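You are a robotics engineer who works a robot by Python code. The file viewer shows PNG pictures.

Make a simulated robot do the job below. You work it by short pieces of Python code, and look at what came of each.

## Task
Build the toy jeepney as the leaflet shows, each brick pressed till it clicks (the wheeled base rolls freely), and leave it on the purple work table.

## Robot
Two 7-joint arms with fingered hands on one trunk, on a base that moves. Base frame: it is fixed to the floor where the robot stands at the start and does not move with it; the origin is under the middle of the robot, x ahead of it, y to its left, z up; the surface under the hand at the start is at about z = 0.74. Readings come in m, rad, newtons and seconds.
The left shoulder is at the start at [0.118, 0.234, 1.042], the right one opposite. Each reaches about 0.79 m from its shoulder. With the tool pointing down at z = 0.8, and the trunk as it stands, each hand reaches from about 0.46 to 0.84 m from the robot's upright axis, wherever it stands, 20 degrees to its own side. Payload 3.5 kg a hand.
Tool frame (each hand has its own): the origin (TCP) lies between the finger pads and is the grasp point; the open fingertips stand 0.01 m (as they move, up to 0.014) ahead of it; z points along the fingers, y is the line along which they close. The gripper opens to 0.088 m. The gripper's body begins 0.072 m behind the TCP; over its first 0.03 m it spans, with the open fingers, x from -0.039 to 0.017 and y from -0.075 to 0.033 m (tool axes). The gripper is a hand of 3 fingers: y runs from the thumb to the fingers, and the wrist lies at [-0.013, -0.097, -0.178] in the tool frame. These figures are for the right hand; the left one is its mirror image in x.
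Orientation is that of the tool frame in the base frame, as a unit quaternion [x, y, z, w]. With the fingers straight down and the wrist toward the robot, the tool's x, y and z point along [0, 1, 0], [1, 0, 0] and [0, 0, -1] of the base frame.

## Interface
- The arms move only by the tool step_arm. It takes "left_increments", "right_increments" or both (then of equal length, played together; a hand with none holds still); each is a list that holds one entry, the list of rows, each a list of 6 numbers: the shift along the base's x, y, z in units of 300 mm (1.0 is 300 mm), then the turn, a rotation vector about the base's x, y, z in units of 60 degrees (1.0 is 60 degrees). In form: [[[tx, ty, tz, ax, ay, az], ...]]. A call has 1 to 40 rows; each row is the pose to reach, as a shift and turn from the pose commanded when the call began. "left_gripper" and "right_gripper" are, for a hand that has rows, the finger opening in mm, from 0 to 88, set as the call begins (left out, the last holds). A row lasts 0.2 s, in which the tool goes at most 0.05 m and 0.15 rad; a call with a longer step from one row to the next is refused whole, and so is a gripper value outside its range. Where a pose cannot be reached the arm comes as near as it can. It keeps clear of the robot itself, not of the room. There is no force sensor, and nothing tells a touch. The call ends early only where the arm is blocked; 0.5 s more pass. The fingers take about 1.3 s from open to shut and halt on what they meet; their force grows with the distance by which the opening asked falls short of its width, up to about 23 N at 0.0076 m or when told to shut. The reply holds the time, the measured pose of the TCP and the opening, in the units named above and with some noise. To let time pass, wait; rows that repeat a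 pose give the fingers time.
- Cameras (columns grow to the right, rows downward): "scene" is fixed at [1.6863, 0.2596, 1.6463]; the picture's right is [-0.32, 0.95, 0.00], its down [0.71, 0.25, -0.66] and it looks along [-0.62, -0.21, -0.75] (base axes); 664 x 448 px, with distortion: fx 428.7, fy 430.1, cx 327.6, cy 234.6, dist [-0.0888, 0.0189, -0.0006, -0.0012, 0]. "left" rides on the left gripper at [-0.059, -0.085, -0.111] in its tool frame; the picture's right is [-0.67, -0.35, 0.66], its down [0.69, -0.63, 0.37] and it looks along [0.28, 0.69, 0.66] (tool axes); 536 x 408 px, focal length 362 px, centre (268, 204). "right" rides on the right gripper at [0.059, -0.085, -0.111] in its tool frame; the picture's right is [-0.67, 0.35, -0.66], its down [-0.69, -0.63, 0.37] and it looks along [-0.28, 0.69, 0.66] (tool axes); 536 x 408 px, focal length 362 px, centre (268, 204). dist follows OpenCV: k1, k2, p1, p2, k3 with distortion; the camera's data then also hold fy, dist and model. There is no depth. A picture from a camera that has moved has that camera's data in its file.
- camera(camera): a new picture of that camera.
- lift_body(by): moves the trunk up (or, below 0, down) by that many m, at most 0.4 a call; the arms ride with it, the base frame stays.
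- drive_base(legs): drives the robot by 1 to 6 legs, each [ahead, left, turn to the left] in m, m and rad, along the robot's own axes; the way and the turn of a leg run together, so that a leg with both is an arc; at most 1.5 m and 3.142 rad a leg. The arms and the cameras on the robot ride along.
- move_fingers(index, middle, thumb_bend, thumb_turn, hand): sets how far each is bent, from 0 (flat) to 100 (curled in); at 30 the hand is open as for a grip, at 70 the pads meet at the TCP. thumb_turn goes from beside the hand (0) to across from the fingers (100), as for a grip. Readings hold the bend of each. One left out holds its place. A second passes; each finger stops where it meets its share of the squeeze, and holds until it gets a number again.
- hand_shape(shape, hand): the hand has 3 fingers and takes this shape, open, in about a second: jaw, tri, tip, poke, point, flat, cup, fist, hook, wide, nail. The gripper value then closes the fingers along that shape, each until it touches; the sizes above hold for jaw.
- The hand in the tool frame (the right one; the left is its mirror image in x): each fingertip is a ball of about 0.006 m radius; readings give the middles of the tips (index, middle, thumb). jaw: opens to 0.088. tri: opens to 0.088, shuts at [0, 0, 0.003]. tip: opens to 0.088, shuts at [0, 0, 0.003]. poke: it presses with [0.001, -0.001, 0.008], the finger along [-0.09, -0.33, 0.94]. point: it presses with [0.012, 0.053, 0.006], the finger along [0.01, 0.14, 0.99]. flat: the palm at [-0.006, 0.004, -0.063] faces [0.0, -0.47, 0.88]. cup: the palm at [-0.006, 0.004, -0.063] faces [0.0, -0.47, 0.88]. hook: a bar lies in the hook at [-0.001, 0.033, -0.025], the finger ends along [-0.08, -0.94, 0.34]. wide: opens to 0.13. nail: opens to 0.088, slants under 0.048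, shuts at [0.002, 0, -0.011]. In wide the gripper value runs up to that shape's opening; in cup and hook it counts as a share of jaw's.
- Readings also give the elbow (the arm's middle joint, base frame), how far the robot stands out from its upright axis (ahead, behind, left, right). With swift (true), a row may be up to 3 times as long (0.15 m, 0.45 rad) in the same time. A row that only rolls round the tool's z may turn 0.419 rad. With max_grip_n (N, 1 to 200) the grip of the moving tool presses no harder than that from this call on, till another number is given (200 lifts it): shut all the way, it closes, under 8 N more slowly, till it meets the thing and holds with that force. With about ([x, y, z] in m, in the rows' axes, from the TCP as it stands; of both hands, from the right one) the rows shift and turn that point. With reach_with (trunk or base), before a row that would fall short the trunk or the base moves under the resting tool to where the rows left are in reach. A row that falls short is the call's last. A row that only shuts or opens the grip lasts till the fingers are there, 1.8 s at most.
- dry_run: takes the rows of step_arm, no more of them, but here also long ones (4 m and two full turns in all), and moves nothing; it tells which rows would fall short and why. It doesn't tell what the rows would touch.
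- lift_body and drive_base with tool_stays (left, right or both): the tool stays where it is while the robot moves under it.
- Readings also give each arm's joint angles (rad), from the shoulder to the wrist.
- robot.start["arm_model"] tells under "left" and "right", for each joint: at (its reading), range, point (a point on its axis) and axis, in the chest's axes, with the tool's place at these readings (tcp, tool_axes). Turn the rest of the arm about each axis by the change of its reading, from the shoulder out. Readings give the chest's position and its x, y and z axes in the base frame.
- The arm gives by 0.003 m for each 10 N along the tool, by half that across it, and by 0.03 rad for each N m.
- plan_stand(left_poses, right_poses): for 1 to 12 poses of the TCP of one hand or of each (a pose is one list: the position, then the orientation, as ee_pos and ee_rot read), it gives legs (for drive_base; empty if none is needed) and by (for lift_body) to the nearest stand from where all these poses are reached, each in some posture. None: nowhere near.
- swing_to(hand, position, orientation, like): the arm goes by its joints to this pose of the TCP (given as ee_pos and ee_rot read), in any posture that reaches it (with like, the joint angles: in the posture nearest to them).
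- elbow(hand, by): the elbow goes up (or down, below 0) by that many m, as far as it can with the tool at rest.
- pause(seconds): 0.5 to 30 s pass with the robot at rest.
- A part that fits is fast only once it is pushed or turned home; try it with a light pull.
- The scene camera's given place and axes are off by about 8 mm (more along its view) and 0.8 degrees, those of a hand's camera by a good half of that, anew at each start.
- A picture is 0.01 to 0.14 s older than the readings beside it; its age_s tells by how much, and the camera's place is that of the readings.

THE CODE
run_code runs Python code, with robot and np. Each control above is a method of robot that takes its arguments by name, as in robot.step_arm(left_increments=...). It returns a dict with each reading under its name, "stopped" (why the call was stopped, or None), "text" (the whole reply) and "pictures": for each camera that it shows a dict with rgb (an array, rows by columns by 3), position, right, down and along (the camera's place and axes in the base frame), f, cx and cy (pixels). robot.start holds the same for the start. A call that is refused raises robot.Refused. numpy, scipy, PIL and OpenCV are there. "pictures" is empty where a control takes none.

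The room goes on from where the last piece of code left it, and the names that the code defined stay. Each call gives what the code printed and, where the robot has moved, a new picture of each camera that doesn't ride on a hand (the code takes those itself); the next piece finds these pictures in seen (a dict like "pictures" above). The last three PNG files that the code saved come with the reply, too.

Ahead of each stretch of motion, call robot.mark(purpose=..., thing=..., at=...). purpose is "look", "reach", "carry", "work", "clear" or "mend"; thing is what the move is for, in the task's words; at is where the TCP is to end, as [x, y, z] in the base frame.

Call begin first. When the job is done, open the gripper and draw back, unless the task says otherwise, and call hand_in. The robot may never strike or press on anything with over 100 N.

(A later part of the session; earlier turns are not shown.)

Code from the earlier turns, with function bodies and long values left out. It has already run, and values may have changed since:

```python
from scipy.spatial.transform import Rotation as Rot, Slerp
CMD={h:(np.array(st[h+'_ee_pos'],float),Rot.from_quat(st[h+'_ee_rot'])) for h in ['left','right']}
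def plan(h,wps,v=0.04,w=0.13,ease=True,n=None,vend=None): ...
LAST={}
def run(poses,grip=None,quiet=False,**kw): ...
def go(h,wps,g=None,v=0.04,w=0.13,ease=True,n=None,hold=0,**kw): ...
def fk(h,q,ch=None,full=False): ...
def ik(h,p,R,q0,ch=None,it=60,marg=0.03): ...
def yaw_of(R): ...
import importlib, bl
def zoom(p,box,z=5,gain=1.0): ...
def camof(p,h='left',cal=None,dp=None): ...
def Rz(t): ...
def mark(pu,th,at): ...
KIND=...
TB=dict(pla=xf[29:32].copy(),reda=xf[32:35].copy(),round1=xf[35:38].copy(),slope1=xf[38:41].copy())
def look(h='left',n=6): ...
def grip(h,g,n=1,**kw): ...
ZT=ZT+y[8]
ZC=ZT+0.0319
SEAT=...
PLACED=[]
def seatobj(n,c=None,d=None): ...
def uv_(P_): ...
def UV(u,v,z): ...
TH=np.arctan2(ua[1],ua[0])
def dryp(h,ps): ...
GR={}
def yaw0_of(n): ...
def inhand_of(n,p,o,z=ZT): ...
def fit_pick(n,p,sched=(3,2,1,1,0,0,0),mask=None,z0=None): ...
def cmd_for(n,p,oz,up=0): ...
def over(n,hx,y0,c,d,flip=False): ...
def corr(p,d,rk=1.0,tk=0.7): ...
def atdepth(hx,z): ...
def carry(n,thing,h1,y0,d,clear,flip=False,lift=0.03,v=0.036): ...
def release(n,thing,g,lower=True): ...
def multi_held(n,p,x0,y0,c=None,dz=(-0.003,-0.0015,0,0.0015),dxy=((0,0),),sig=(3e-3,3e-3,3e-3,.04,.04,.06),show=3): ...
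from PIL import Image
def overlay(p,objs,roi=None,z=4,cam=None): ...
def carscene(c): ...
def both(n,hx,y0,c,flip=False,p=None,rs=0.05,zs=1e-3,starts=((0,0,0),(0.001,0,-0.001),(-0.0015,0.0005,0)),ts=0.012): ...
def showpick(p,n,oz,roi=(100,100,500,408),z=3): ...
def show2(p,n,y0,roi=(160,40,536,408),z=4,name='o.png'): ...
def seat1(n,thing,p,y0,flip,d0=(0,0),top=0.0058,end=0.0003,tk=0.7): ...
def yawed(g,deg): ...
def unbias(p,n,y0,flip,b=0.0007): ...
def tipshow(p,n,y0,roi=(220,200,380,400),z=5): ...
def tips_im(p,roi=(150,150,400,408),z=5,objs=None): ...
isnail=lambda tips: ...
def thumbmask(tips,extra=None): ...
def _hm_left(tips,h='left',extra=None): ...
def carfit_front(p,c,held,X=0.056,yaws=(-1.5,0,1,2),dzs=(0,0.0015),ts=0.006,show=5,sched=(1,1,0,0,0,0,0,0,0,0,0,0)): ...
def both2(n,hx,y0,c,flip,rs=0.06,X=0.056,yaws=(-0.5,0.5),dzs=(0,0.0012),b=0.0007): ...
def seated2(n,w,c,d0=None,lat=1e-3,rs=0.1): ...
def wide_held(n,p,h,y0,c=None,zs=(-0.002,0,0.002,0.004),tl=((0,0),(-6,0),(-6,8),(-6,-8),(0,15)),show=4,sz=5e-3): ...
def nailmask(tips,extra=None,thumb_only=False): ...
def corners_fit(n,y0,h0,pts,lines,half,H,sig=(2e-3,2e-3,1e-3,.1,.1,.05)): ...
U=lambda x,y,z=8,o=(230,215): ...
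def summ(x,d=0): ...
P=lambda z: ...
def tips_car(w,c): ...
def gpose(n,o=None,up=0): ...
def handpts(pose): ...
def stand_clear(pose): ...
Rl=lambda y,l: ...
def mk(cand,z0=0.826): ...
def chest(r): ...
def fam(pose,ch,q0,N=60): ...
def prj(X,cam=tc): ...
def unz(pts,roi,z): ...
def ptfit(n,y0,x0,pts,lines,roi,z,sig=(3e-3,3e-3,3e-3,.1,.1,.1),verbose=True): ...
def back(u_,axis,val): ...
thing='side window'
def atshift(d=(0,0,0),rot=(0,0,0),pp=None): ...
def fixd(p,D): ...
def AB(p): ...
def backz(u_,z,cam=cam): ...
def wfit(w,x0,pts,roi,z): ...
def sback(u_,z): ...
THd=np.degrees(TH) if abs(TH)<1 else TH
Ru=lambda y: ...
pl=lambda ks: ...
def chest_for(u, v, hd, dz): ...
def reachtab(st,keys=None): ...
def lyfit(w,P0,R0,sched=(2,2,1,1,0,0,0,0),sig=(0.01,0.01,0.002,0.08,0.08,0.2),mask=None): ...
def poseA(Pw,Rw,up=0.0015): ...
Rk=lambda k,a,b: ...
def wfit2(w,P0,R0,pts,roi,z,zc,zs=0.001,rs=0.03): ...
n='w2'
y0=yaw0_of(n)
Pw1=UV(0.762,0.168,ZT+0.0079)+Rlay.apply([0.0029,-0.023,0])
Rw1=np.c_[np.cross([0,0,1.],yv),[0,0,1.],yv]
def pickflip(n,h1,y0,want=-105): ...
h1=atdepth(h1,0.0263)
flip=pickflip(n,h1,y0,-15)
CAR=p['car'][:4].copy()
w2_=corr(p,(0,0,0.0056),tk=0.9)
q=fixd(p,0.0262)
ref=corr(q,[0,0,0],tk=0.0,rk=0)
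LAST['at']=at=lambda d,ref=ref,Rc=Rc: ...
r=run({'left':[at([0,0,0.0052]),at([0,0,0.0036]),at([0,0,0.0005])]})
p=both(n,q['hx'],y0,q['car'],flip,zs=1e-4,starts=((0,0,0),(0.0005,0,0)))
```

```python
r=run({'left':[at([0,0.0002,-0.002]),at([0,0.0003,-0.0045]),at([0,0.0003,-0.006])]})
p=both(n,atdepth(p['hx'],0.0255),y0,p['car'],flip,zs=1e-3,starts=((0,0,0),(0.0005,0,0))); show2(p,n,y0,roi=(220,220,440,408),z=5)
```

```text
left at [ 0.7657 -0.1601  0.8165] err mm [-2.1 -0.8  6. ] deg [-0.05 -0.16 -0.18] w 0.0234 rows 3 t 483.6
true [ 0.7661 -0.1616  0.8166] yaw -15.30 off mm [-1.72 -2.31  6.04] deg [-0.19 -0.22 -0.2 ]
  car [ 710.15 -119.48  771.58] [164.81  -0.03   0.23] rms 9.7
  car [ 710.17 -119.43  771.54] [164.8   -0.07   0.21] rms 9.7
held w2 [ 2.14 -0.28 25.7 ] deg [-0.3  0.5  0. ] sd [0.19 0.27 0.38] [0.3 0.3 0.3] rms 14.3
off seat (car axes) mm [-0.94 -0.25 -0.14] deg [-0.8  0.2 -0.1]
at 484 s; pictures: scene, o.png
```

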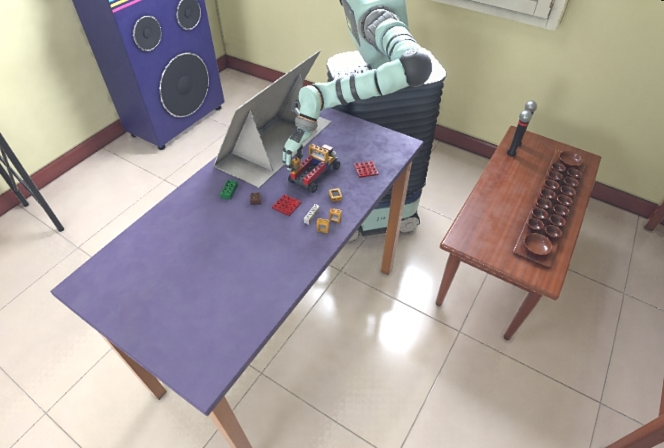

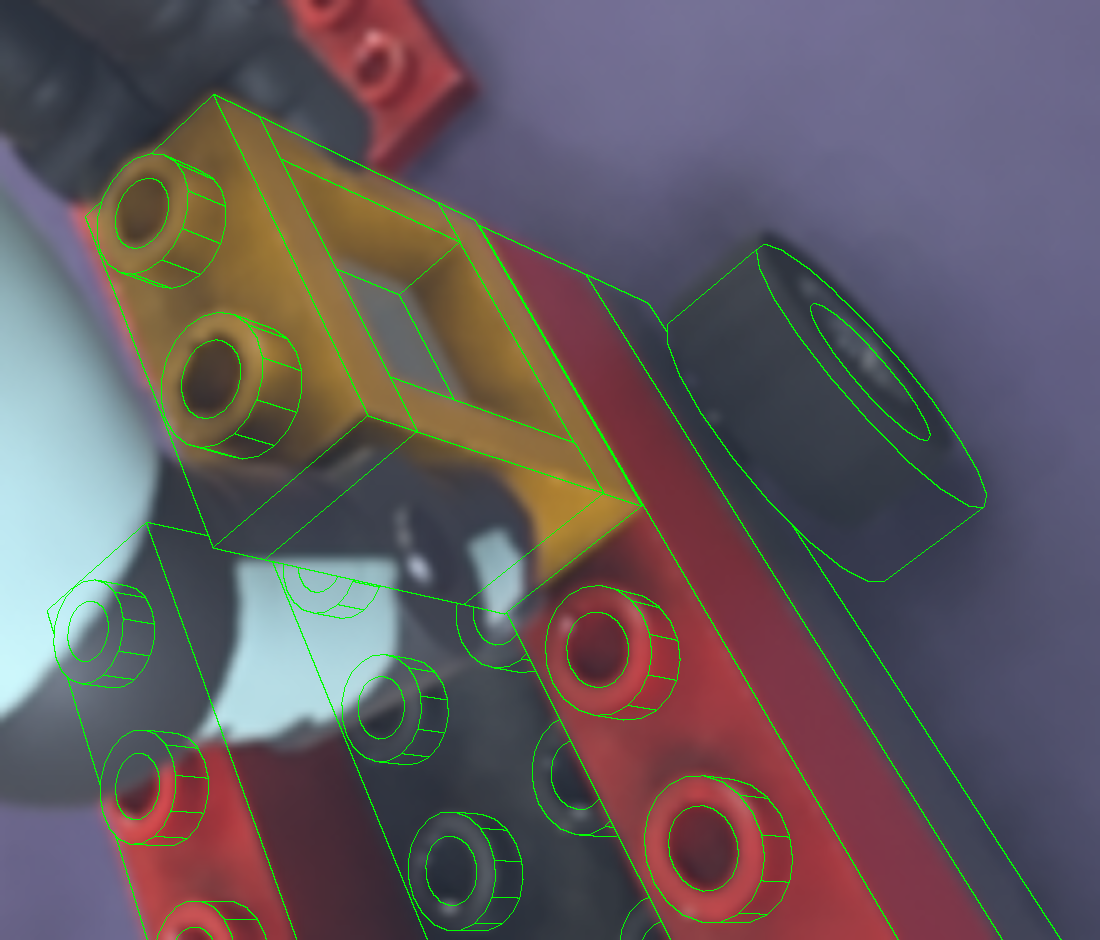

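```python
Image.fromarray(zoom(p,(280,240,380,350),11,1.7)).save('a.png')
o,objs=seated2(n,p,p['car'],lat=2e-4,rs=0.05)
```

```text
car [ 710.27 -119.4   771.38] [164.8   -0.08   0.31] w2 [-0.19  0.08  0.62] [-0.9 -0.1 -0.1] rms 11.9
at 484 s; pictures: a.png
```

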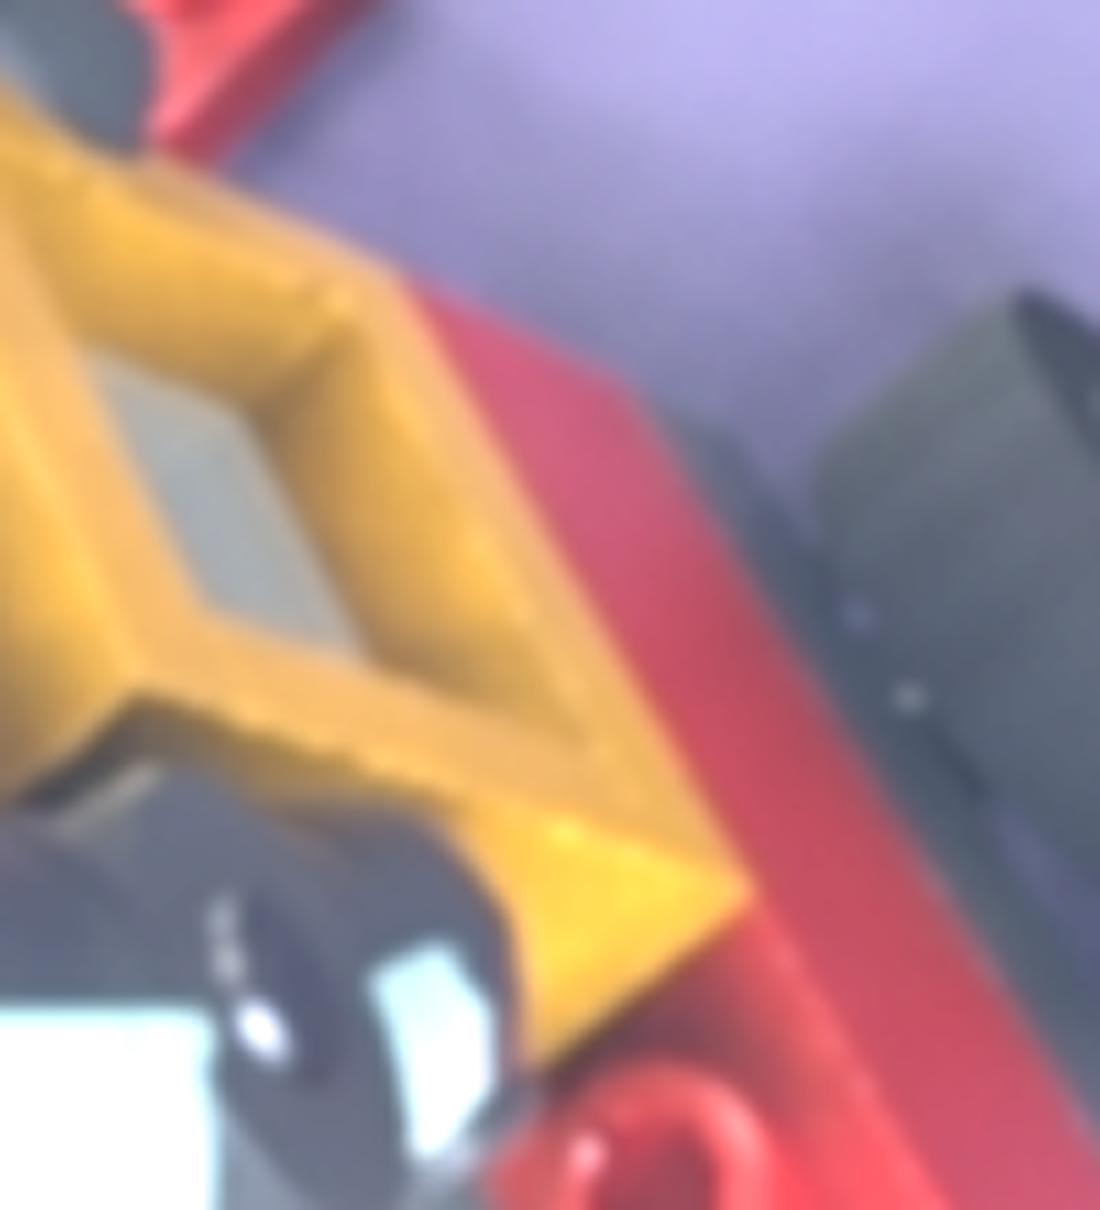

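```python
pa=p; r=run({'left':[at([0,0.0003,-0.0085])]})
p=both(n,p['hx'],y0,p['car'],flip,zs=1e-3,starts=((0,0,0),)); o,objs=seated2(n,p,p['car'],lat=2e-4,rs=0.05)
Image.fromarray(np.hstack([zoom(q_,(280,240,380,350),7,1.7) for q_ in (pa,p)])).save('a.png')
```

```text
left at [ 0.7643 -0.16    0.8159] err mm [-3.5 -0.7  7.9] deg [-0.05 -0.16 -0.18] w 0.0234 rows 1 t 484.1
true [ 0.7662 -0.1608  0.8148] yaw -15.26 off mm [-1.67 -1.43  6.77] deg [-0.08 -0.26 -0.17]
  car [ 710.18 -118.26  770.61] [164.77  -0.1    0.16] rms 10.1
held w2 [ 2.55 -0.21 25.49] deg [-0.   0.4  0.1] sd [0.19 0.19 0.35] [0.3 0.3 0.3] rms 15.0
off seat (car axes) mm [-1.09 -0.46 -0.61] deg [-0.7 -0.  -0.2]
car [ 710.44 -118.09  770.2 ] [164.73  -0.24   0.31] w2 [-0.16  0.1   0.68] [-0.8 -0.3  0. ] rms 12.2
at 484 s; pictures: scene, a.png
```

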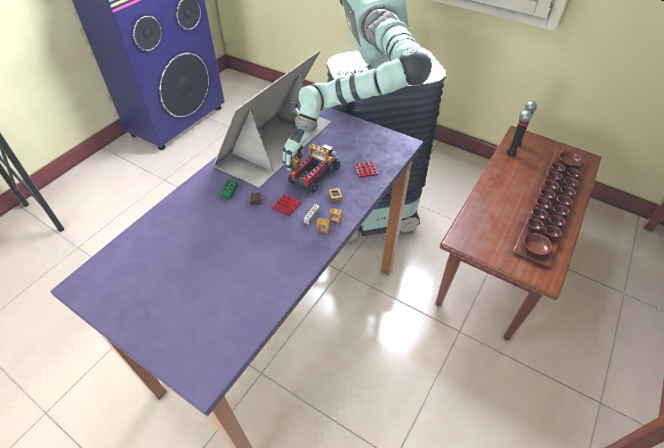

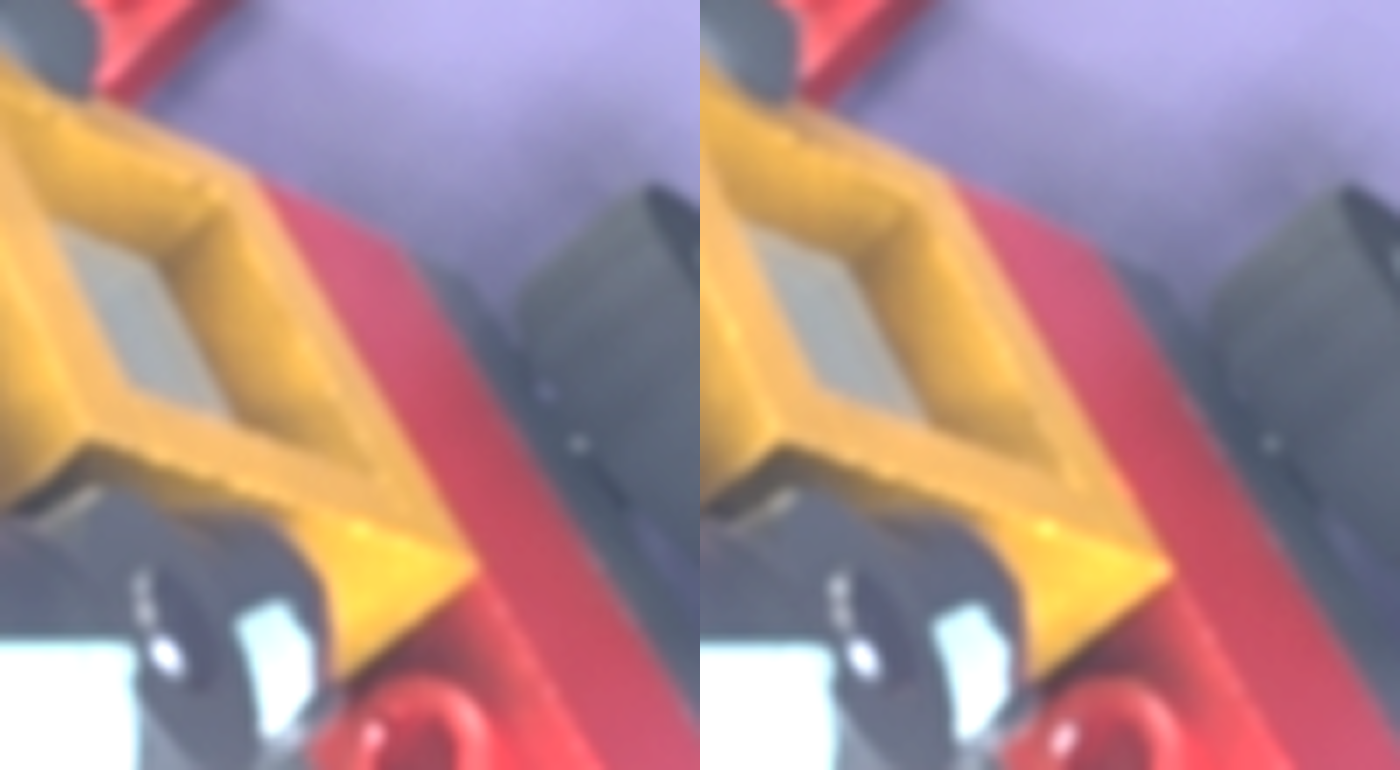

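```python
CAR=p['car'][:4].copy(); CAR[2]=ZC
def hpts2(pose,g):
    a=g/2000+0.006; B=[]
    for x in (-0.006,0.010):
        B+=[(x,a,0.003,0.0062),(x,a+0.007,-0.012,0.007),(x,max(a+0.012,0.036),-0.035,0.009),(x,max(a+0.004,0.034),-0.06,0.011)]
    B+=[(0,-a,0.003,0.0065),(0,-a-0.008,-0.012,0.008),(0,-max(a+0.008,0.034),-0.032,0.011),(0,-0.038,-0.06,0.02)]
    B+=[(x,y,z,0) for x in(-0.017,0.011,0.039) for y in np.linspace(-0.075,0.033,5) for z in(-0.072,-0.102)]+[(0.013,-0.06,-0.135,0.036),(0.013,-0.097,-0.178,0.045),(-0.059,-0.085,-0.111,0.025)]
    B=np.array(B); return pose[0]+pose[1].apply(B[:,:3]),B[:,3]
def boxes(skip=()):
    O=[]
    for k in PLACED:
        if k not in skip: O.append(seatobj(k,CAR))
    for k in SEAT:
        if k not in PLACED and k not in skip and k in TB: O.append((k,KIND[k],np.r_[TB[k][:2],ZT],Rz(TB[k][2])))
    out=[(k,P_,R_,np.array([bl.KINDS[kd][0]*0.008,bl.KINDS[kd][1]*0.008,bl.KINDS[kd][2]*0.0192+0.0045])) for k,kd,P_,R_ in O]
    out.append(('car',np.r_[CAR[:2],ZT],Rz(CAR[3]),np.array([0.08,0.0455,0.032]))); return out
def clr(pose,g,skip=()):
    P_,r_=hpts2(pose,g); best=((P_[:,2]-r_-ZT).min(),'table')
    for k,c,R_,h in boxes(skip):
        Q=(P_-c)@R_; d=np.linalg.norm(np.maximum(0,np.c_[np.abs(Q[:,0])-h[0],np.abs(Q[:,1])-h[1],Q[:,2]-h[2]]),axis=1)-r_
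        if d.min()<best[0]: best=(d.min(),k)
    return '%d%s'%(best[0]*1e3,best[1])
def poseB(Pw,Rw,lean=30):
    s_=Rw[:,2]*[1,1,0]; s_/=np.linalg.norm(s_); psi=np.degrees(np.arctan2(s_[1],s_[0]))+90
    return np.r_[(Pw+s_*0.0276)[:2],ZT+0.0119],Rl(psi,lean)
PLACED.append('w2')
gB=poseB(Pw1,Rw1); print(uv_(gB[0]),clr(gB,50,('w1',)))
hov=(gB[0]+[0,0,0.04],gB[1]); c0=at([0,0,0.0]); CM=CMD['left']; CMD['left']=c0
Lw=[(c0[0]+[0,0,0.03],None),(UV(0.775,0.085,0.858),Rk(0.25,c0[1],gB[1])),(UV(0.765,0.15,0.835),Rk(0.8,c0[1],gB[1])),hov]
ps=plan('left',Lw,v=0.04,w=0.145); CMD['left']=CM; print(len(ps),dryp('left',[c0]+ps+[gB]),[clr(q_,50,('w1',)) for q_ in ps])
gS=(UV(0.752,0.165,ZT+0.0276),Rl(THd+0,-60)); print(clr(gS,50,('w1',)))
for q_ in (gB,gS): fam(q_,chest(LAST['r']),np.array(LAST['r']['left_joint angles']),30); print()
```

```text
[0.7611 0.1628 0.7515] 0table
9 every row is in reach ['6w2', '16w2', '32w2', '43screen', '49redb', '47redb', '45redb', '33redb', '26redb']
11table
   elbow uvz [0.4047 0.3446 0.9183] q [-0.46  0.85  0.54  2.05  0.86 -1.07  0.19]
   elbow uvz [0.4622 0.3626 1.0424] q [-0.75  1.29  0.41  2.04  0.59 -0.78  0.75]
   elbow uvz [0.4989 0.3401 1.103 ] q [-0.96  1.53  0.42  2.02  0.35 -0.68  1.18]
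   elbow uvz [0.5827 0.2005 1.1929] q [-0.55  2.22 -0.49  2.05 -0.22 -0.81  2.43]

   elbow uvz [0.3832 0.2416 0.8068] q [-0.09  0.4   1.14  1.58  1.95 -1.49  0.51]
   elbow uvz [0.3694 0.3203 0.8721] q [-0.39  0.62  0.8   1.57  2.19 -1.    0.27]
   elbow uvz [0.3747 0.3428 0.904 ] q [-0.49  0.73  0.68  1.56  2.35 -0.84  0.13]
   elbow uvz [0.4235 0.3733 1.0078] q [-0.73  1.12  0.34  1.55 -0.09  0.57  2.17]
at 484 s; pictures: scene
```

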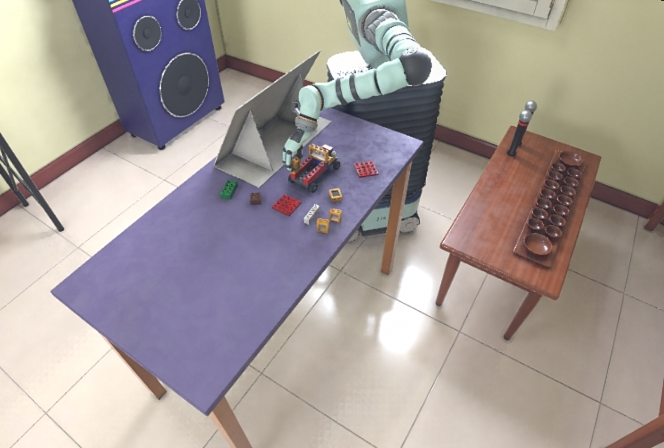

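```python
LAST['rest']=at([0,0,-0.0015]); release(n,thing,50)
ps=[CMD['left']]+plan('left',Lw,v=0.04,w=0.145); t=dryp('left',ps); print(t)
mark('mend','side window',gB[0]); r=run({'left':ps},{'left':50}); print(r['left_elbow'],r['left_joint angles'])
w=look('left',12); a_,b_=overlay(w,[('w1','win2',Pw1,Rw1)]+carscene(np.r_[CAR,0,0]),roi=(0,0,536,408),z=3); Image.fromarray(b_).save('o.png')
```

```text
every row is in reach
left at [ 0.7751 -0.0276  0.7907] err mm [-2.6  0.2 -0.8] deg [ 0.21  0.14 -0.44] w 0.0492 rows 10 t 488.4
[0.509, 0.2548, 1.0092] [-0.724, 1.11, 0.62, 2.136, 0.867, -0.958, 0.454]
true [ 0.7774 -0.0276  0.7905] yaw -59.34 off mm [-0.25  0.18 -0.99] deg [ 0.03  0.1  -0.22]
at 488 s; pictures: scene, o.png
```

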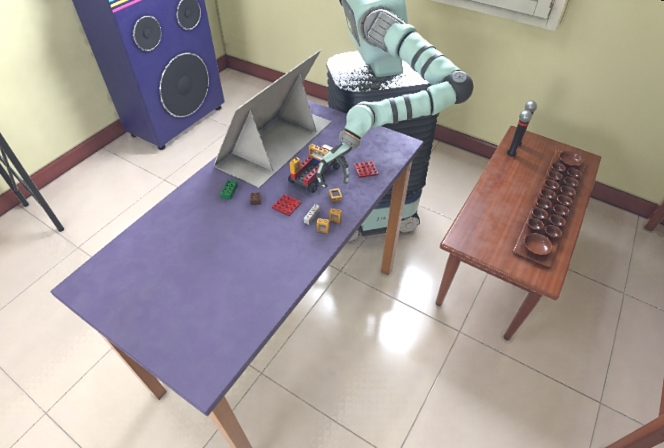

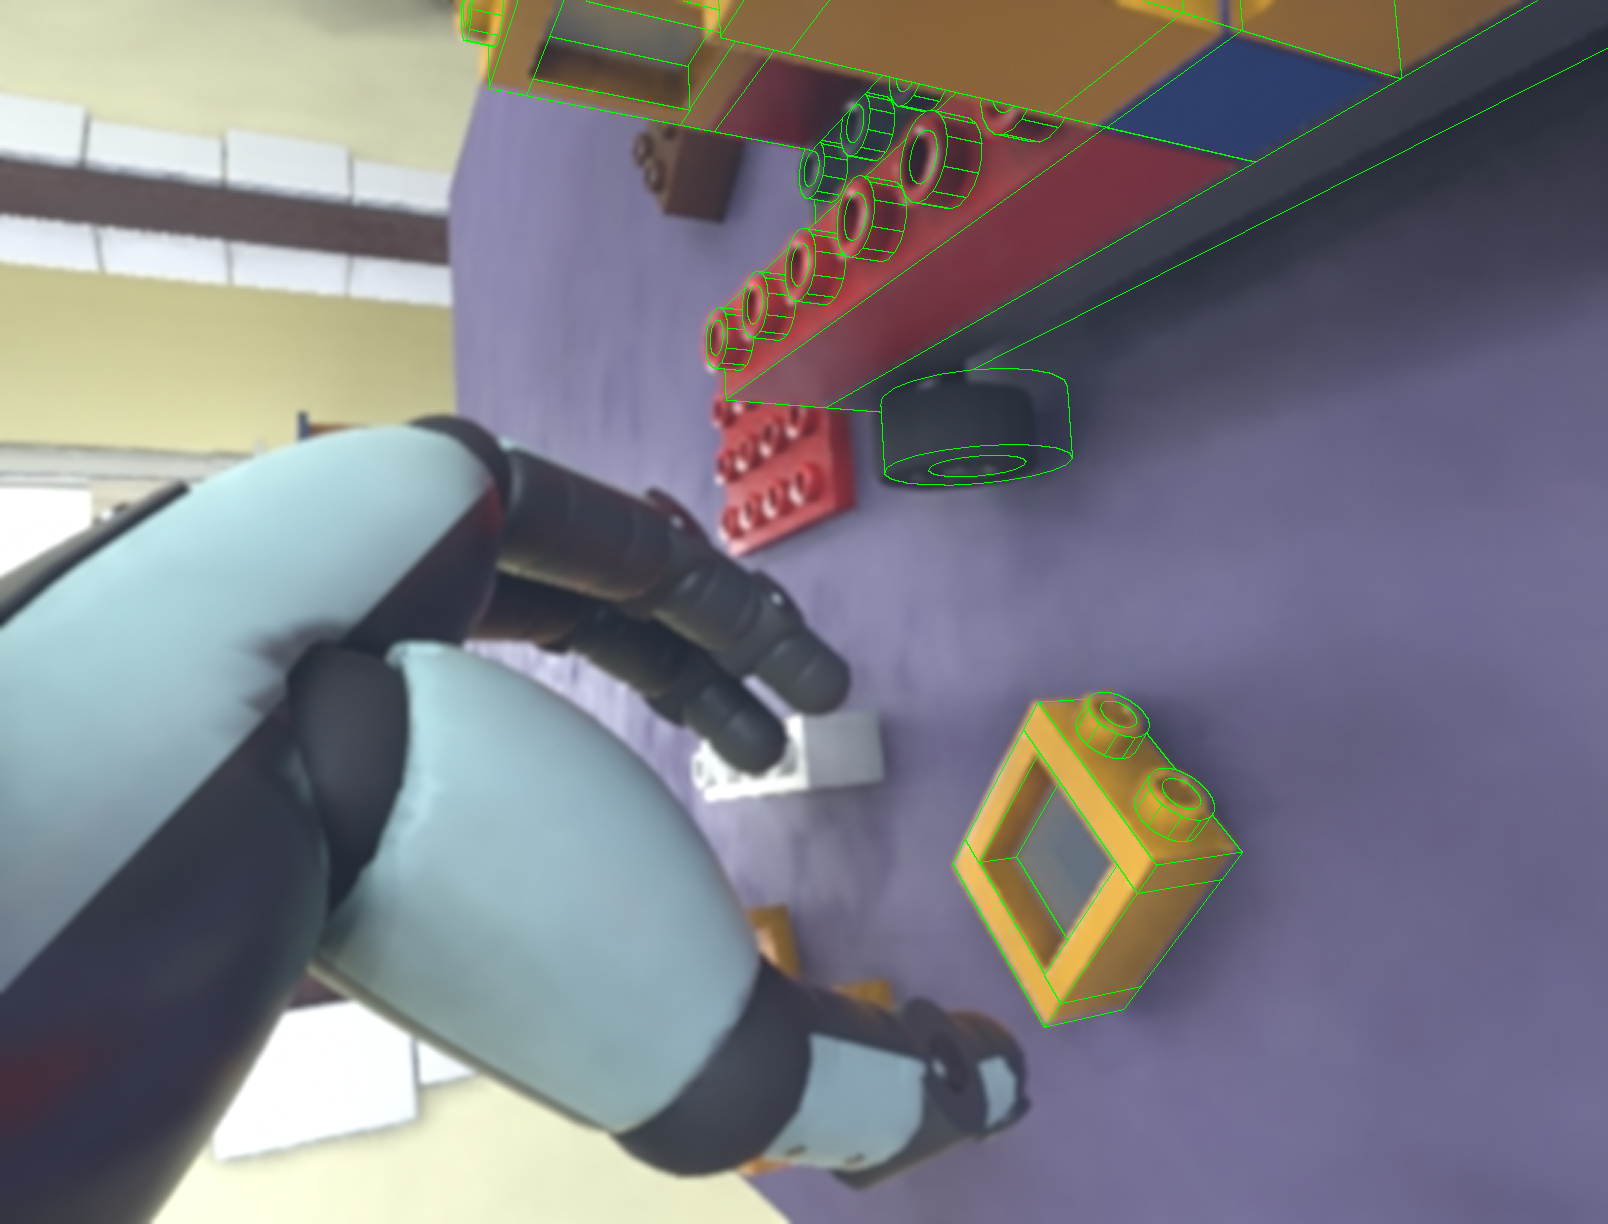

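```python
Pw1,Rw1=lyfit(w,Pw1,Rw1,sig=(0.01,0.01,0.0003,0.004,0.004,0.2))
gB=poseB(Pw1,Rw1); g=(gB[0]-w['off']*[1,1,0]+[0,0,0.0008],gB[1])
r=go('left',[(g[0]+[0,0,0.015],g[1]),g],v=0.025)
w=look('left',12); Pw1,Rw1=lyfit(w,Pw1,Rw1,sig=(0.01,0.01,0.001,0.004,0.004,0.2))
print([(Rw1.T@(w['pos']+w['R'].apply(t_)-Pw1)*1e3).round(1) for t_ in w['tips']])
tips_im(w,roi=(170,150,420,408),z=4,objs=[('w1','win2',Pw1,Rw1)])
```

```text
centre [0.768  0.1686 0.747 ] up [-0.6934 -0.7208  0.0007] normal [-0.0015  0.0024  1.    ] rms 12.7
left at [ 0.7755 -0.0273  0.7517] err mm [-3.4  1.1 -0.6] deg [0.3  0.05 0.07] w 0.0492 rows 3 t 489.4
true [ 0.778  -0.0291  0.7511] yaw -57.89 off mm [-0.96 -0.67 -1.24] deg [0.2  0.27 0.12]
centre [0.7696 0.1679 0.7456] up [-0.693  -0.7213  0.0011] normal [-0.0014  0.0029  1.    ] rms 17.1
[array([30.4,  0.3, 31.9]), array([29.9,  7.7, 18.9]), array([-32.5,   3.4,  26.6])]
at 489 s; pictures: scene, o.png
```

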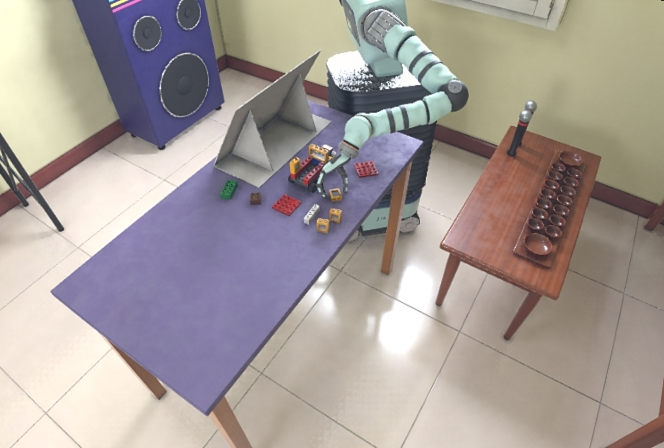

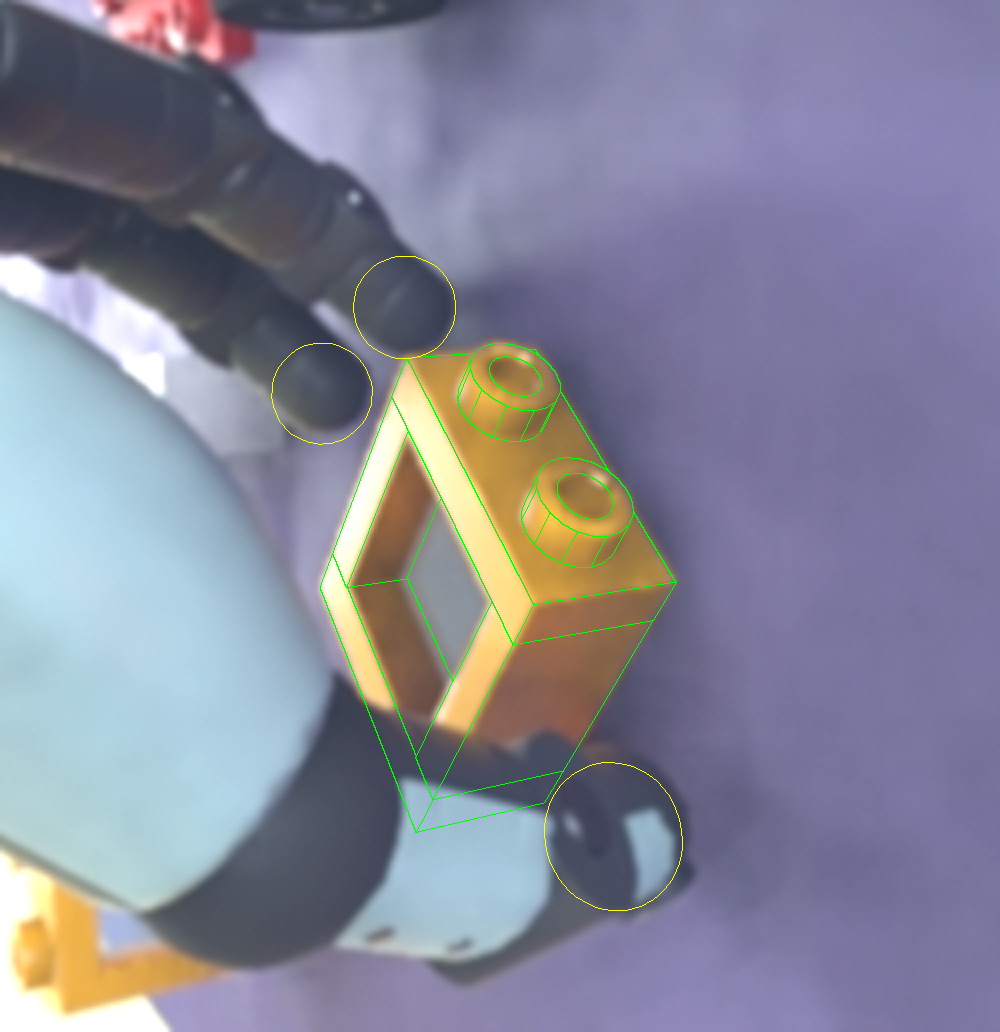

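```python
r=grip('left',0,max_grip_n=6)
w=look('left',12); Pw1,Rw1=lyfit(w,Pw1,Rw1,sig=(0.01,0.01,0.001,0.06,0.06,0.2),mask=thumbmask(w['tips'],None))
print([(Rw1.T@(w['pos']+w['R'].apply(t_)-Pw1)*1e3).round(1) for t_ in w['tips']])
tips_im(w,roi=(170,150,420,408),z=4,objs=[('w1','win2',Pw1,Rw1)])
```

```text
w 0.0277 tips [[-4.0, 19.3, 3.3], [9.9, 18.5, 4.1], [0.2, -21.1, 2.2]] t 490.9
true [ 0.7777 -0.0294  0.7514] yaw -57.93 off mm [-1.17 -0.92 -0.93] deg [0.15 0.27 0.08]
centre [0.7701 0.1684 0.7456] up [-0.6644 -0.7477  0.0003] normal [ 0.0039 -0.003   1.    ] rms 19.6
[array([17.5,  0.9, 32.7]), array([17.2,  7.2, 20.2]), array([-22.7,   4. ,  28.1])]
at 491 s; pictures: scene, o.png
```

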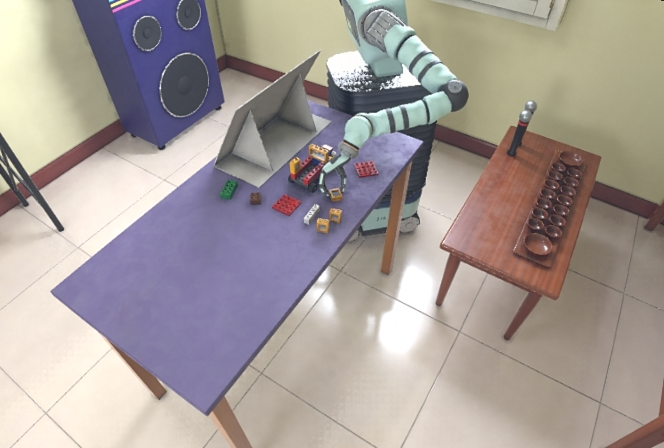

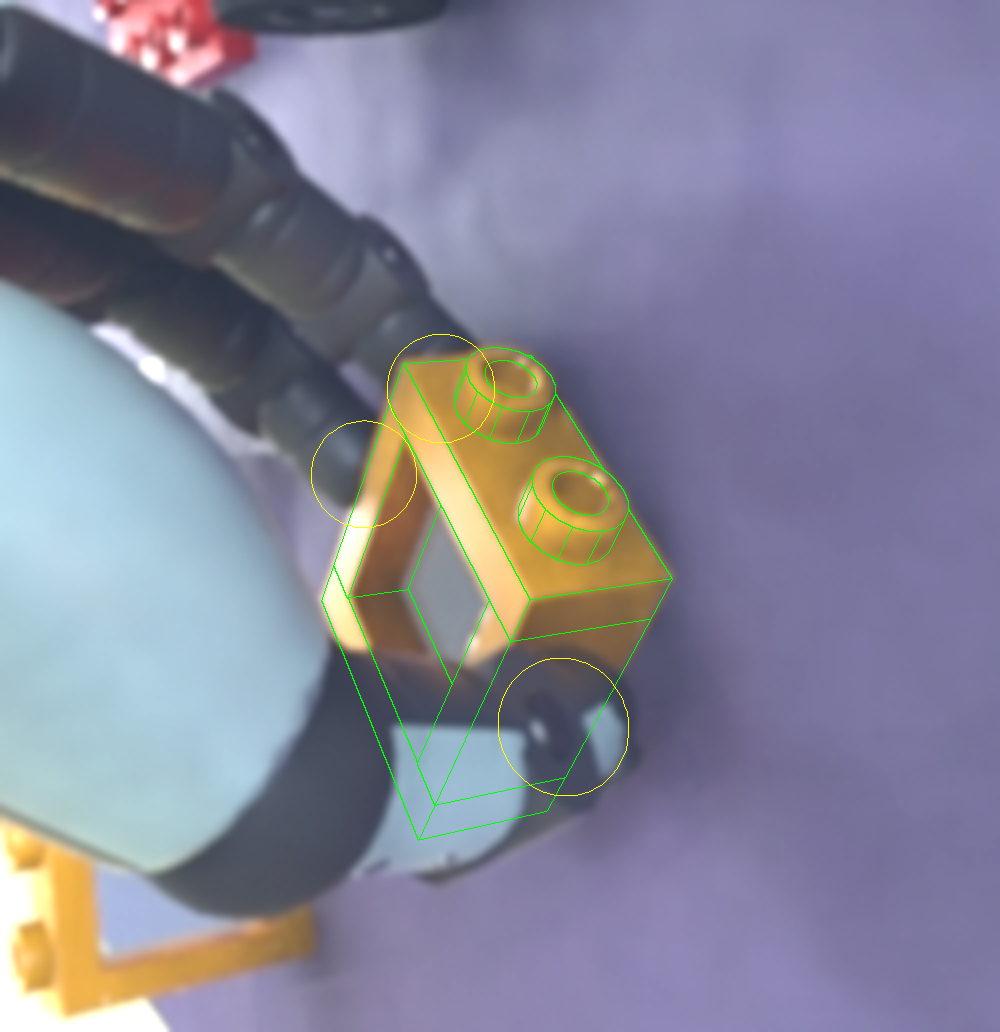

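```python
rayw=Pw1-camof(w)[0]; Pt=Pw1-rayw*(0.0012/abs(rayw[2]))
Tin=(w['R'].inv().apply(Pt-w['pos']),w['R'].as_matrix().T@Rw1)
def hand_for(Pw,Rw,Tin): Rt=Rw@Tin[1].T; return Pw-Rt@Tin[0],Rot.from_matrix(Rt)
sg=np.sign(Tin[1][1,0]); print(Tin[0]*1e3,sg)
Rup=Rz(TH+(0 if sg>0 else np.pi)); Pup=UV(0.757,0.165,ZT)
gS=hand_for(Pup,Rup,Tin); print(uv_(gS[0]),clr(gS,30,('w1',)),uv_(gS[1].apply([0,0,1])))
c0=CMD['left']; Ro=lambda k: Rk(k,c0[1],gS[1])
Lw=[(c0[0]+[0,0,0.018],None),(np.r_[(c0[0]*0.6+gS[0]*0.4)[:2],0.785],Ro(0.3)),(np.r_[gS[0][:2],0.783],Ro(0.75)),(gS[0]+[0,0,0.008],gS[1])]
ps=plan('left',Lw,v=0.03,w=0.14); print(len(ps),dryp('left',ps),[clr(q_,30,('w1',)) for q_ in ps])
def elbows(ps,h='left'):
    q=np.array(LAST['r'][h+'_joint angles']); ch=chest(LAST['r']); E=[]
    for P_,R_ in ps:
        q,e=ik(h,P_,R_,q,ch); E.append((*uv_(fk(h,q,ch,True)[2][3]).round(2),))
    return [tuple(map(float,e)) for e in E],q.round(2)
print(elbows(ps))
```

```text
[22.0146 -0.7146 17.9325] 1.0
[0.757  0.1697 0.7676] 12table [ 0.0191 -0.8673 -0.4978]
14 every row is in reach ['16table', '27table', '31table', '32table', '32table', '32table', '31table', '31table', '31table', '31table', '29table', '25table', '22table', '20table']
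([(0.44, 0.37, 0.99), (0.43, 0.37, 1.0), (0.43, 0.37, 1.01), (0.42, 0.38, 1.01), (0.42, 0.38, 1.02), (0.42, 0.38, 1.02), (0.41, 0.38, 1.01), (0.41, 0.38, 1.0), (0.4, 0.38, 0.98), (0.39, 0.37, 0.96), (0.39, 0.37, 0.95), (0.38, 0.36, 0.93), (0.38, 0.35, 0.92), (0.38, 0.35, 0.91)], array([-0.52,  0.76,  0.67,  1.57,  2.44, -0.8 ,  0.04]))
at 491 s; pictures: scene
```

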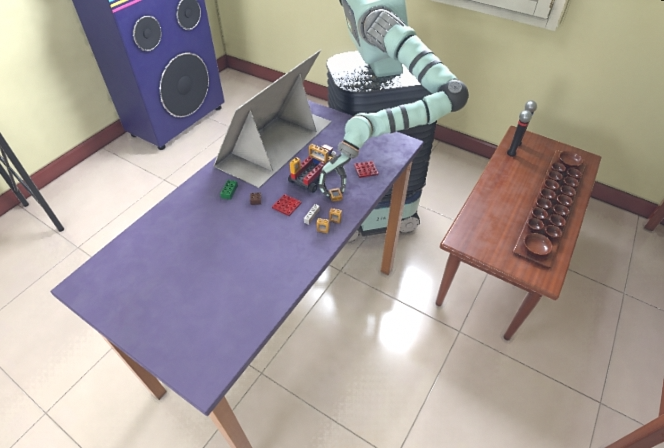

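```python
mark('mend','side window',gS[0]); r=run({'left':ps}); print(r['left_elbow'],r['left_joint angles'])
w=look('left',12); Pw1=w['pos']+w['R'].apply(Tin[0]); Rw1=w['R'].as_matrix()@Tin[1]
Pw1,Rw1=lyfit(w,Pw1,Rw1,sig=(0.002,0.002,0.002,0.1,0.1,0.1),mask=thumbmask(w['tips'],None)); print(uv_(Pw1))
tips_im(w,roi=(170,150,420,408),z=4,objs=[('w1','win2',Pw1,Rw1)])
```

```text
left at [ 0.7727 -0.0205  0.7759] err mm [-2.6 -0.4  0.3] deg [ 0.11  0.06 -0.06] w 0.0273 rows 14 t 494.1
[0.4444, 0.2481, 0.9102] [-0.529, 0.731, 0.7, 1.597, 2.41, -0.819, 0.07]
true [ 0.7733 -0.0214  0.7747] yaw -14.05 off mm [-2.03 -1.24 -0.91] deg [-0.05  0.17  0.06]
centre [0.7558 0.1627 0.7658] up [-0.0206  0.0468  0.9987] normal [-0.02    0.9989 -0.0472] rms 18.3
[0.7562 0.1618 0.7467]
at 494 s; pictures: scene, o.png
```

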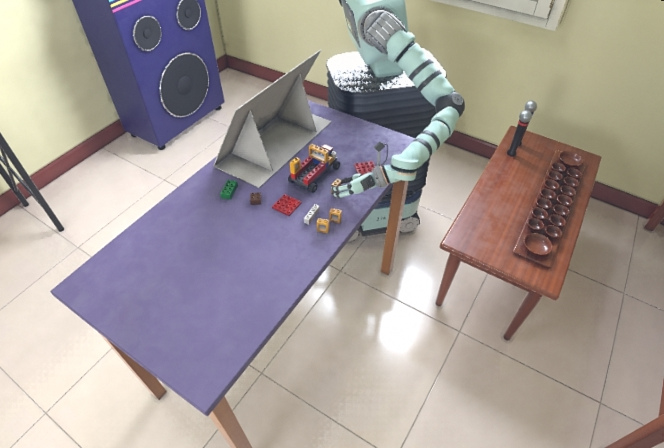

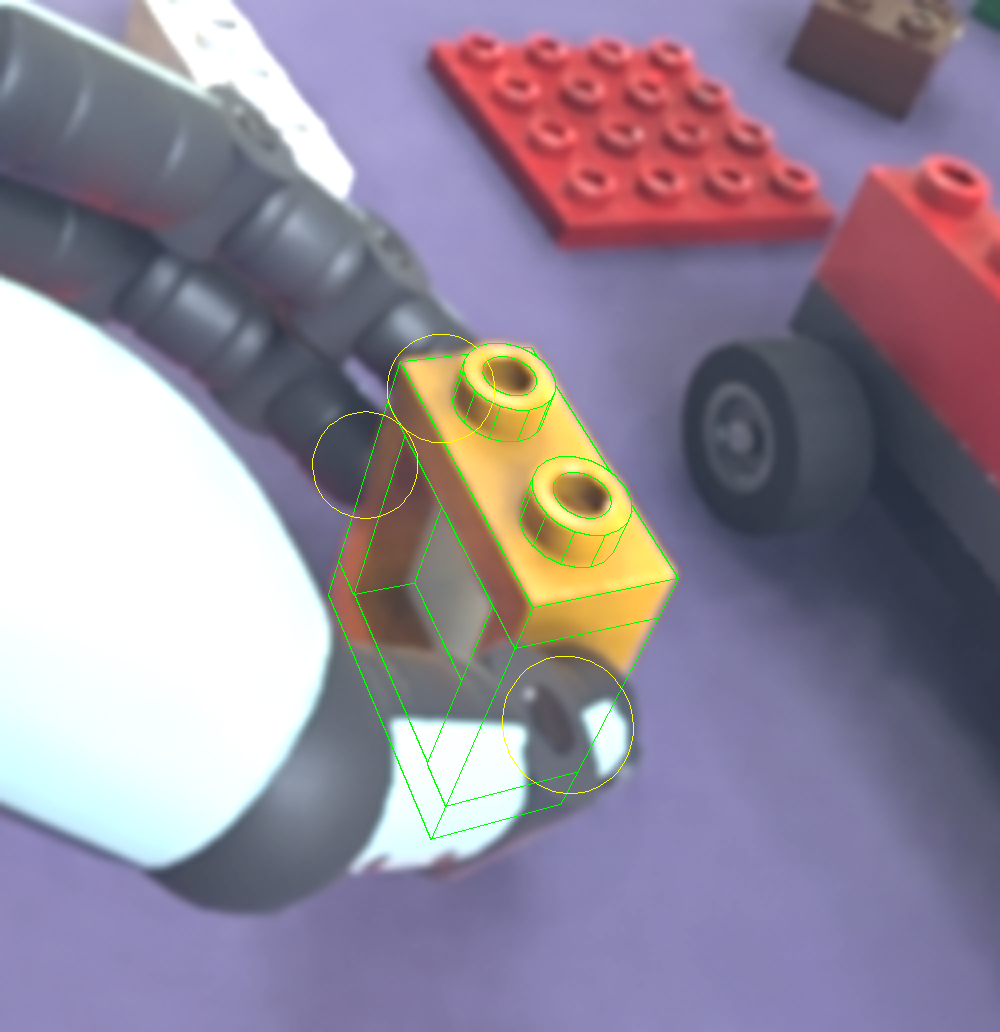

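```python
c0=CMD['left']; dR=Rot.from_rotvec(np.cross(Rw1[:,2],[0,0,1])*0.5)
r=run({'left':[(c0[0]-[0,0,0.004],dR*c0[1]),(c0[0]-[0,0,0.0076],dR*c0[1])]},quiet=True)
n='w1'; SEAT['w1'],SEAT['w4']=(SEAT['w4'],SEAT['w1']); print(SEAT['w1'],SEAT['w3'],SEAT['w4'])
TB['w1']=np.r_[Pw1[:2],np.arctan2(Rw1[1,0],Rw1[0,0])+(np.pi if sg>0 else 0)]; GR['w1']=(0,0.0016,0.027,180); y0=yaw0_of(n)
gp=gpose(n,up=0.003); print(yaw_of(gp[1]),uv_(gp[0])); gp=(gp[0]-w['off']*[1,1,0],gp[1])
c0=CMD['left']; ps=[c0,c0]+plan('left',[gp],v=0.03,w=0.145); print(len(ps),dryp('left',ps),[clr(q_,50) for q_ in ps])
mark('mend','side window',gp[0]); r=run({'left':ps},{'left':50}); print(r['left_elbow'],r['left_joint angles'])
p=look('left',10); o,oz,v=fit_pick(n,p,z0=ZT+p['off'][2]*0.5); showpick(p,n,oz,roi=(136,108,536,408),z=3)
```

```text
(-0.064, -0.024, 0.0192, 0) (-0.016, -0.024, 0.0192, 0) (-0.016, 0.024, 0.0192, 0)
-12.917523947273269 [0.7562 0.1602 0.7696]
11 every row is in reach ['7w1', '7w1', '7w1', '7w1', '7w1', '7w1', '7w1', '6w1', '6w1', '6w1', '6w1']
left at [ 0.773  -0.0284  0.772 ] err mm [-1.3 -0.5  2.4] deg [ 0.18  0.14 -0.32] w 0.0491 rows 11 t 498.6
[0.5423, 0.2309, 1.0635] [-0.833, 1.33, 0.588, 2.046, 0.99, -1.026, 1.543]
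true [ 0.7732 -0.0283  0.7701] yaw -12.99 off mm [-1.1  -0.46  0.52] deg [ 0.04  0.05 -0.08]
w1 moved mm [-0.8  2.3] yaw 166.4 rms 12.7 | free z -1.86 +- 0.36 rms 12.7
at 499 s; pictures: scene, o.png
```

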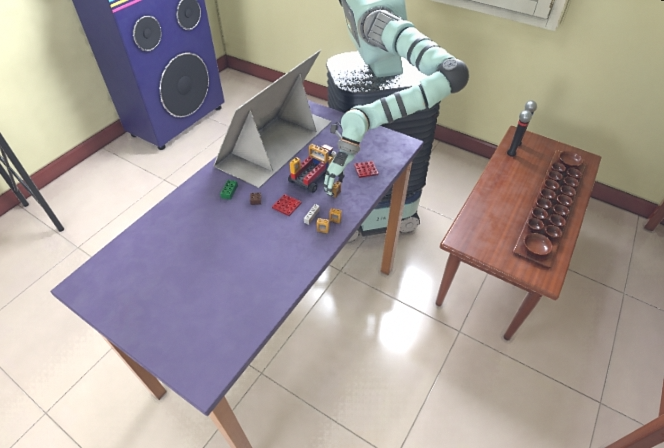

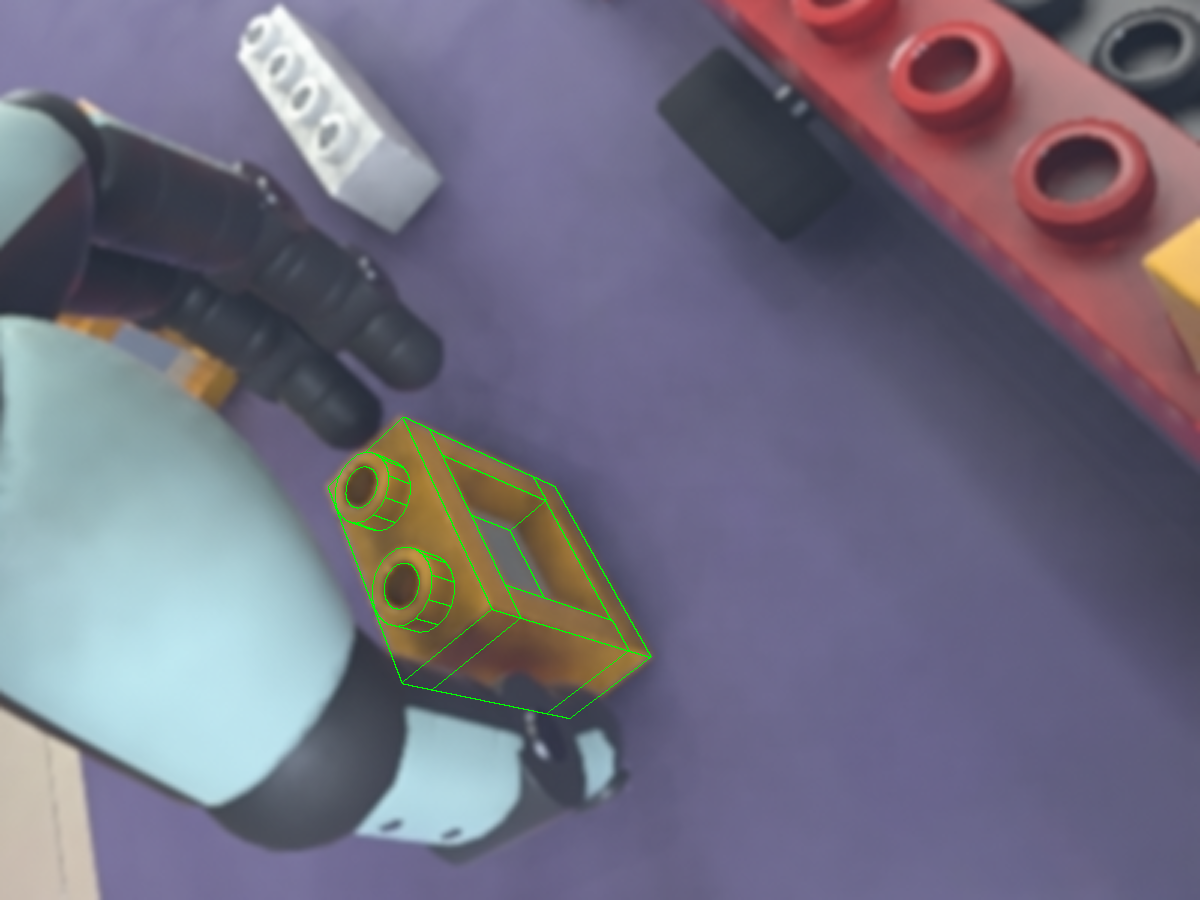

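```python
om=(o+oz)/2; g=cmd_for(n,p,om); TB[n]=om[:3].copy()
mark('reach',thing,g[0]); r=run({'left':[g]},quiet=True)
p=look('left',10); o,oz,v=fit_pick(n,p,z0=ZT-0.0005); hx=inhand_of(n,p,oz,oz[3]); print('in hand',(hx[:3]*1e3).round(2),np.degrees(hx[3:]).round(1),'reading z',round((p['pos'][2]-ZT)*1e3,1))
```

```text
true [ 0.7721 -0.0282  0.7663] yaw -13.57 off mm [-1.25 -2.29  1.02] deg [0.22 0.09 0.11]
w1 moved mm [ 0.5 -0.9] yaw 165.6 rms 12.6 | free z -0.47 +- 0.41 rms 12.6
in hand [ 2.53  0.4  27.18] [-0.1 -0.2  0.6] reading z 26.7
at 499 s; pictures: scene
```

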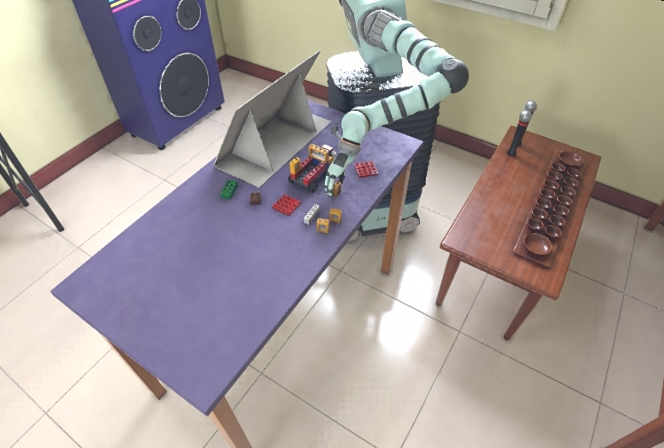

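```python
r=grip('left',0,max_grip_n=20)
p=look('left',12); h1,v=multi_held(n,p,hx,y0,dz=(-0.001,0,0.001))
if abs(h1[0]-0.002)<0.0015 and abs(h1[5])<0.06:
    h1=atdepth(h1,0.0264); flip=pickflip(n,h1,y0,-15); print(flip); OFF=np.array([-0.0015,-0.001,0.001])
    r=carry(n,thing,h1,y0,(0,0,0.009),0.806,flip,lift=0.045,v=0.04); print(r['left_elbow'])
    p=both(n,h1,y0,CAR,flip,zs=1e-4); show2(p,n,y0,roi=(136,100,536,408),z=4)
```

```text
w 0.0227 tips [[-3.9, 16.3, 4.1], [9.8, 16.7, 2.9], [-0.5, -22.2, 1.6]] t 500.7
true [ 0.7722 -0.0283  0.7664] yaw -13.53 off mm [-1.24 -2.36  1.12] deg [0.14 0.12 0.15]
  rms 12.3 [ 3.09 -1.22 26.69] [ 0.4  0.3 -0.7]
  rms 12.3 [ 3.38 -1.08 26.84] [ 0.4  0.5 -0.8]
  rms 12.4 [ 3.48 -1.08 26.79] [ 0.3  0.7 -0.8]
False
6 every row is in reach
0.0206 [-0.707, 1.531, 0.658, 2.059, 1.213, -1.216, 1.635] None
[0.5878, 0.1874, 1.0808]
true [ 0.778  -0.1131  0.8248] yaw -15.96 off mm [-2.14  0.88 -0.3 ] deg [0.12 0.08 0.  ]
  car [ 709.92 -118.25  771.03] [164.81  -0.77  -0.39] rms 13.2
  car [ 709.92 -118.23  771.03] [164.79  -0.77  -0.4 ] rms 13.2
  car [ 709.95 -118.24  770.98] [164.79  -0.77  -0.4 ] rms 13.2
held w1 [ 2.39 -1.65 26.42] deg [0.2 0.5 1.2] sd [0.12 0.12 0.1 ] [0.2 0.2 0.3] rms 16.4
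off seat (car axes) mm [ 1.35 -1.5   8.26] deg [ 0.4  0.5 -2. ]
at 502 s; pictures: scene, o.png
```

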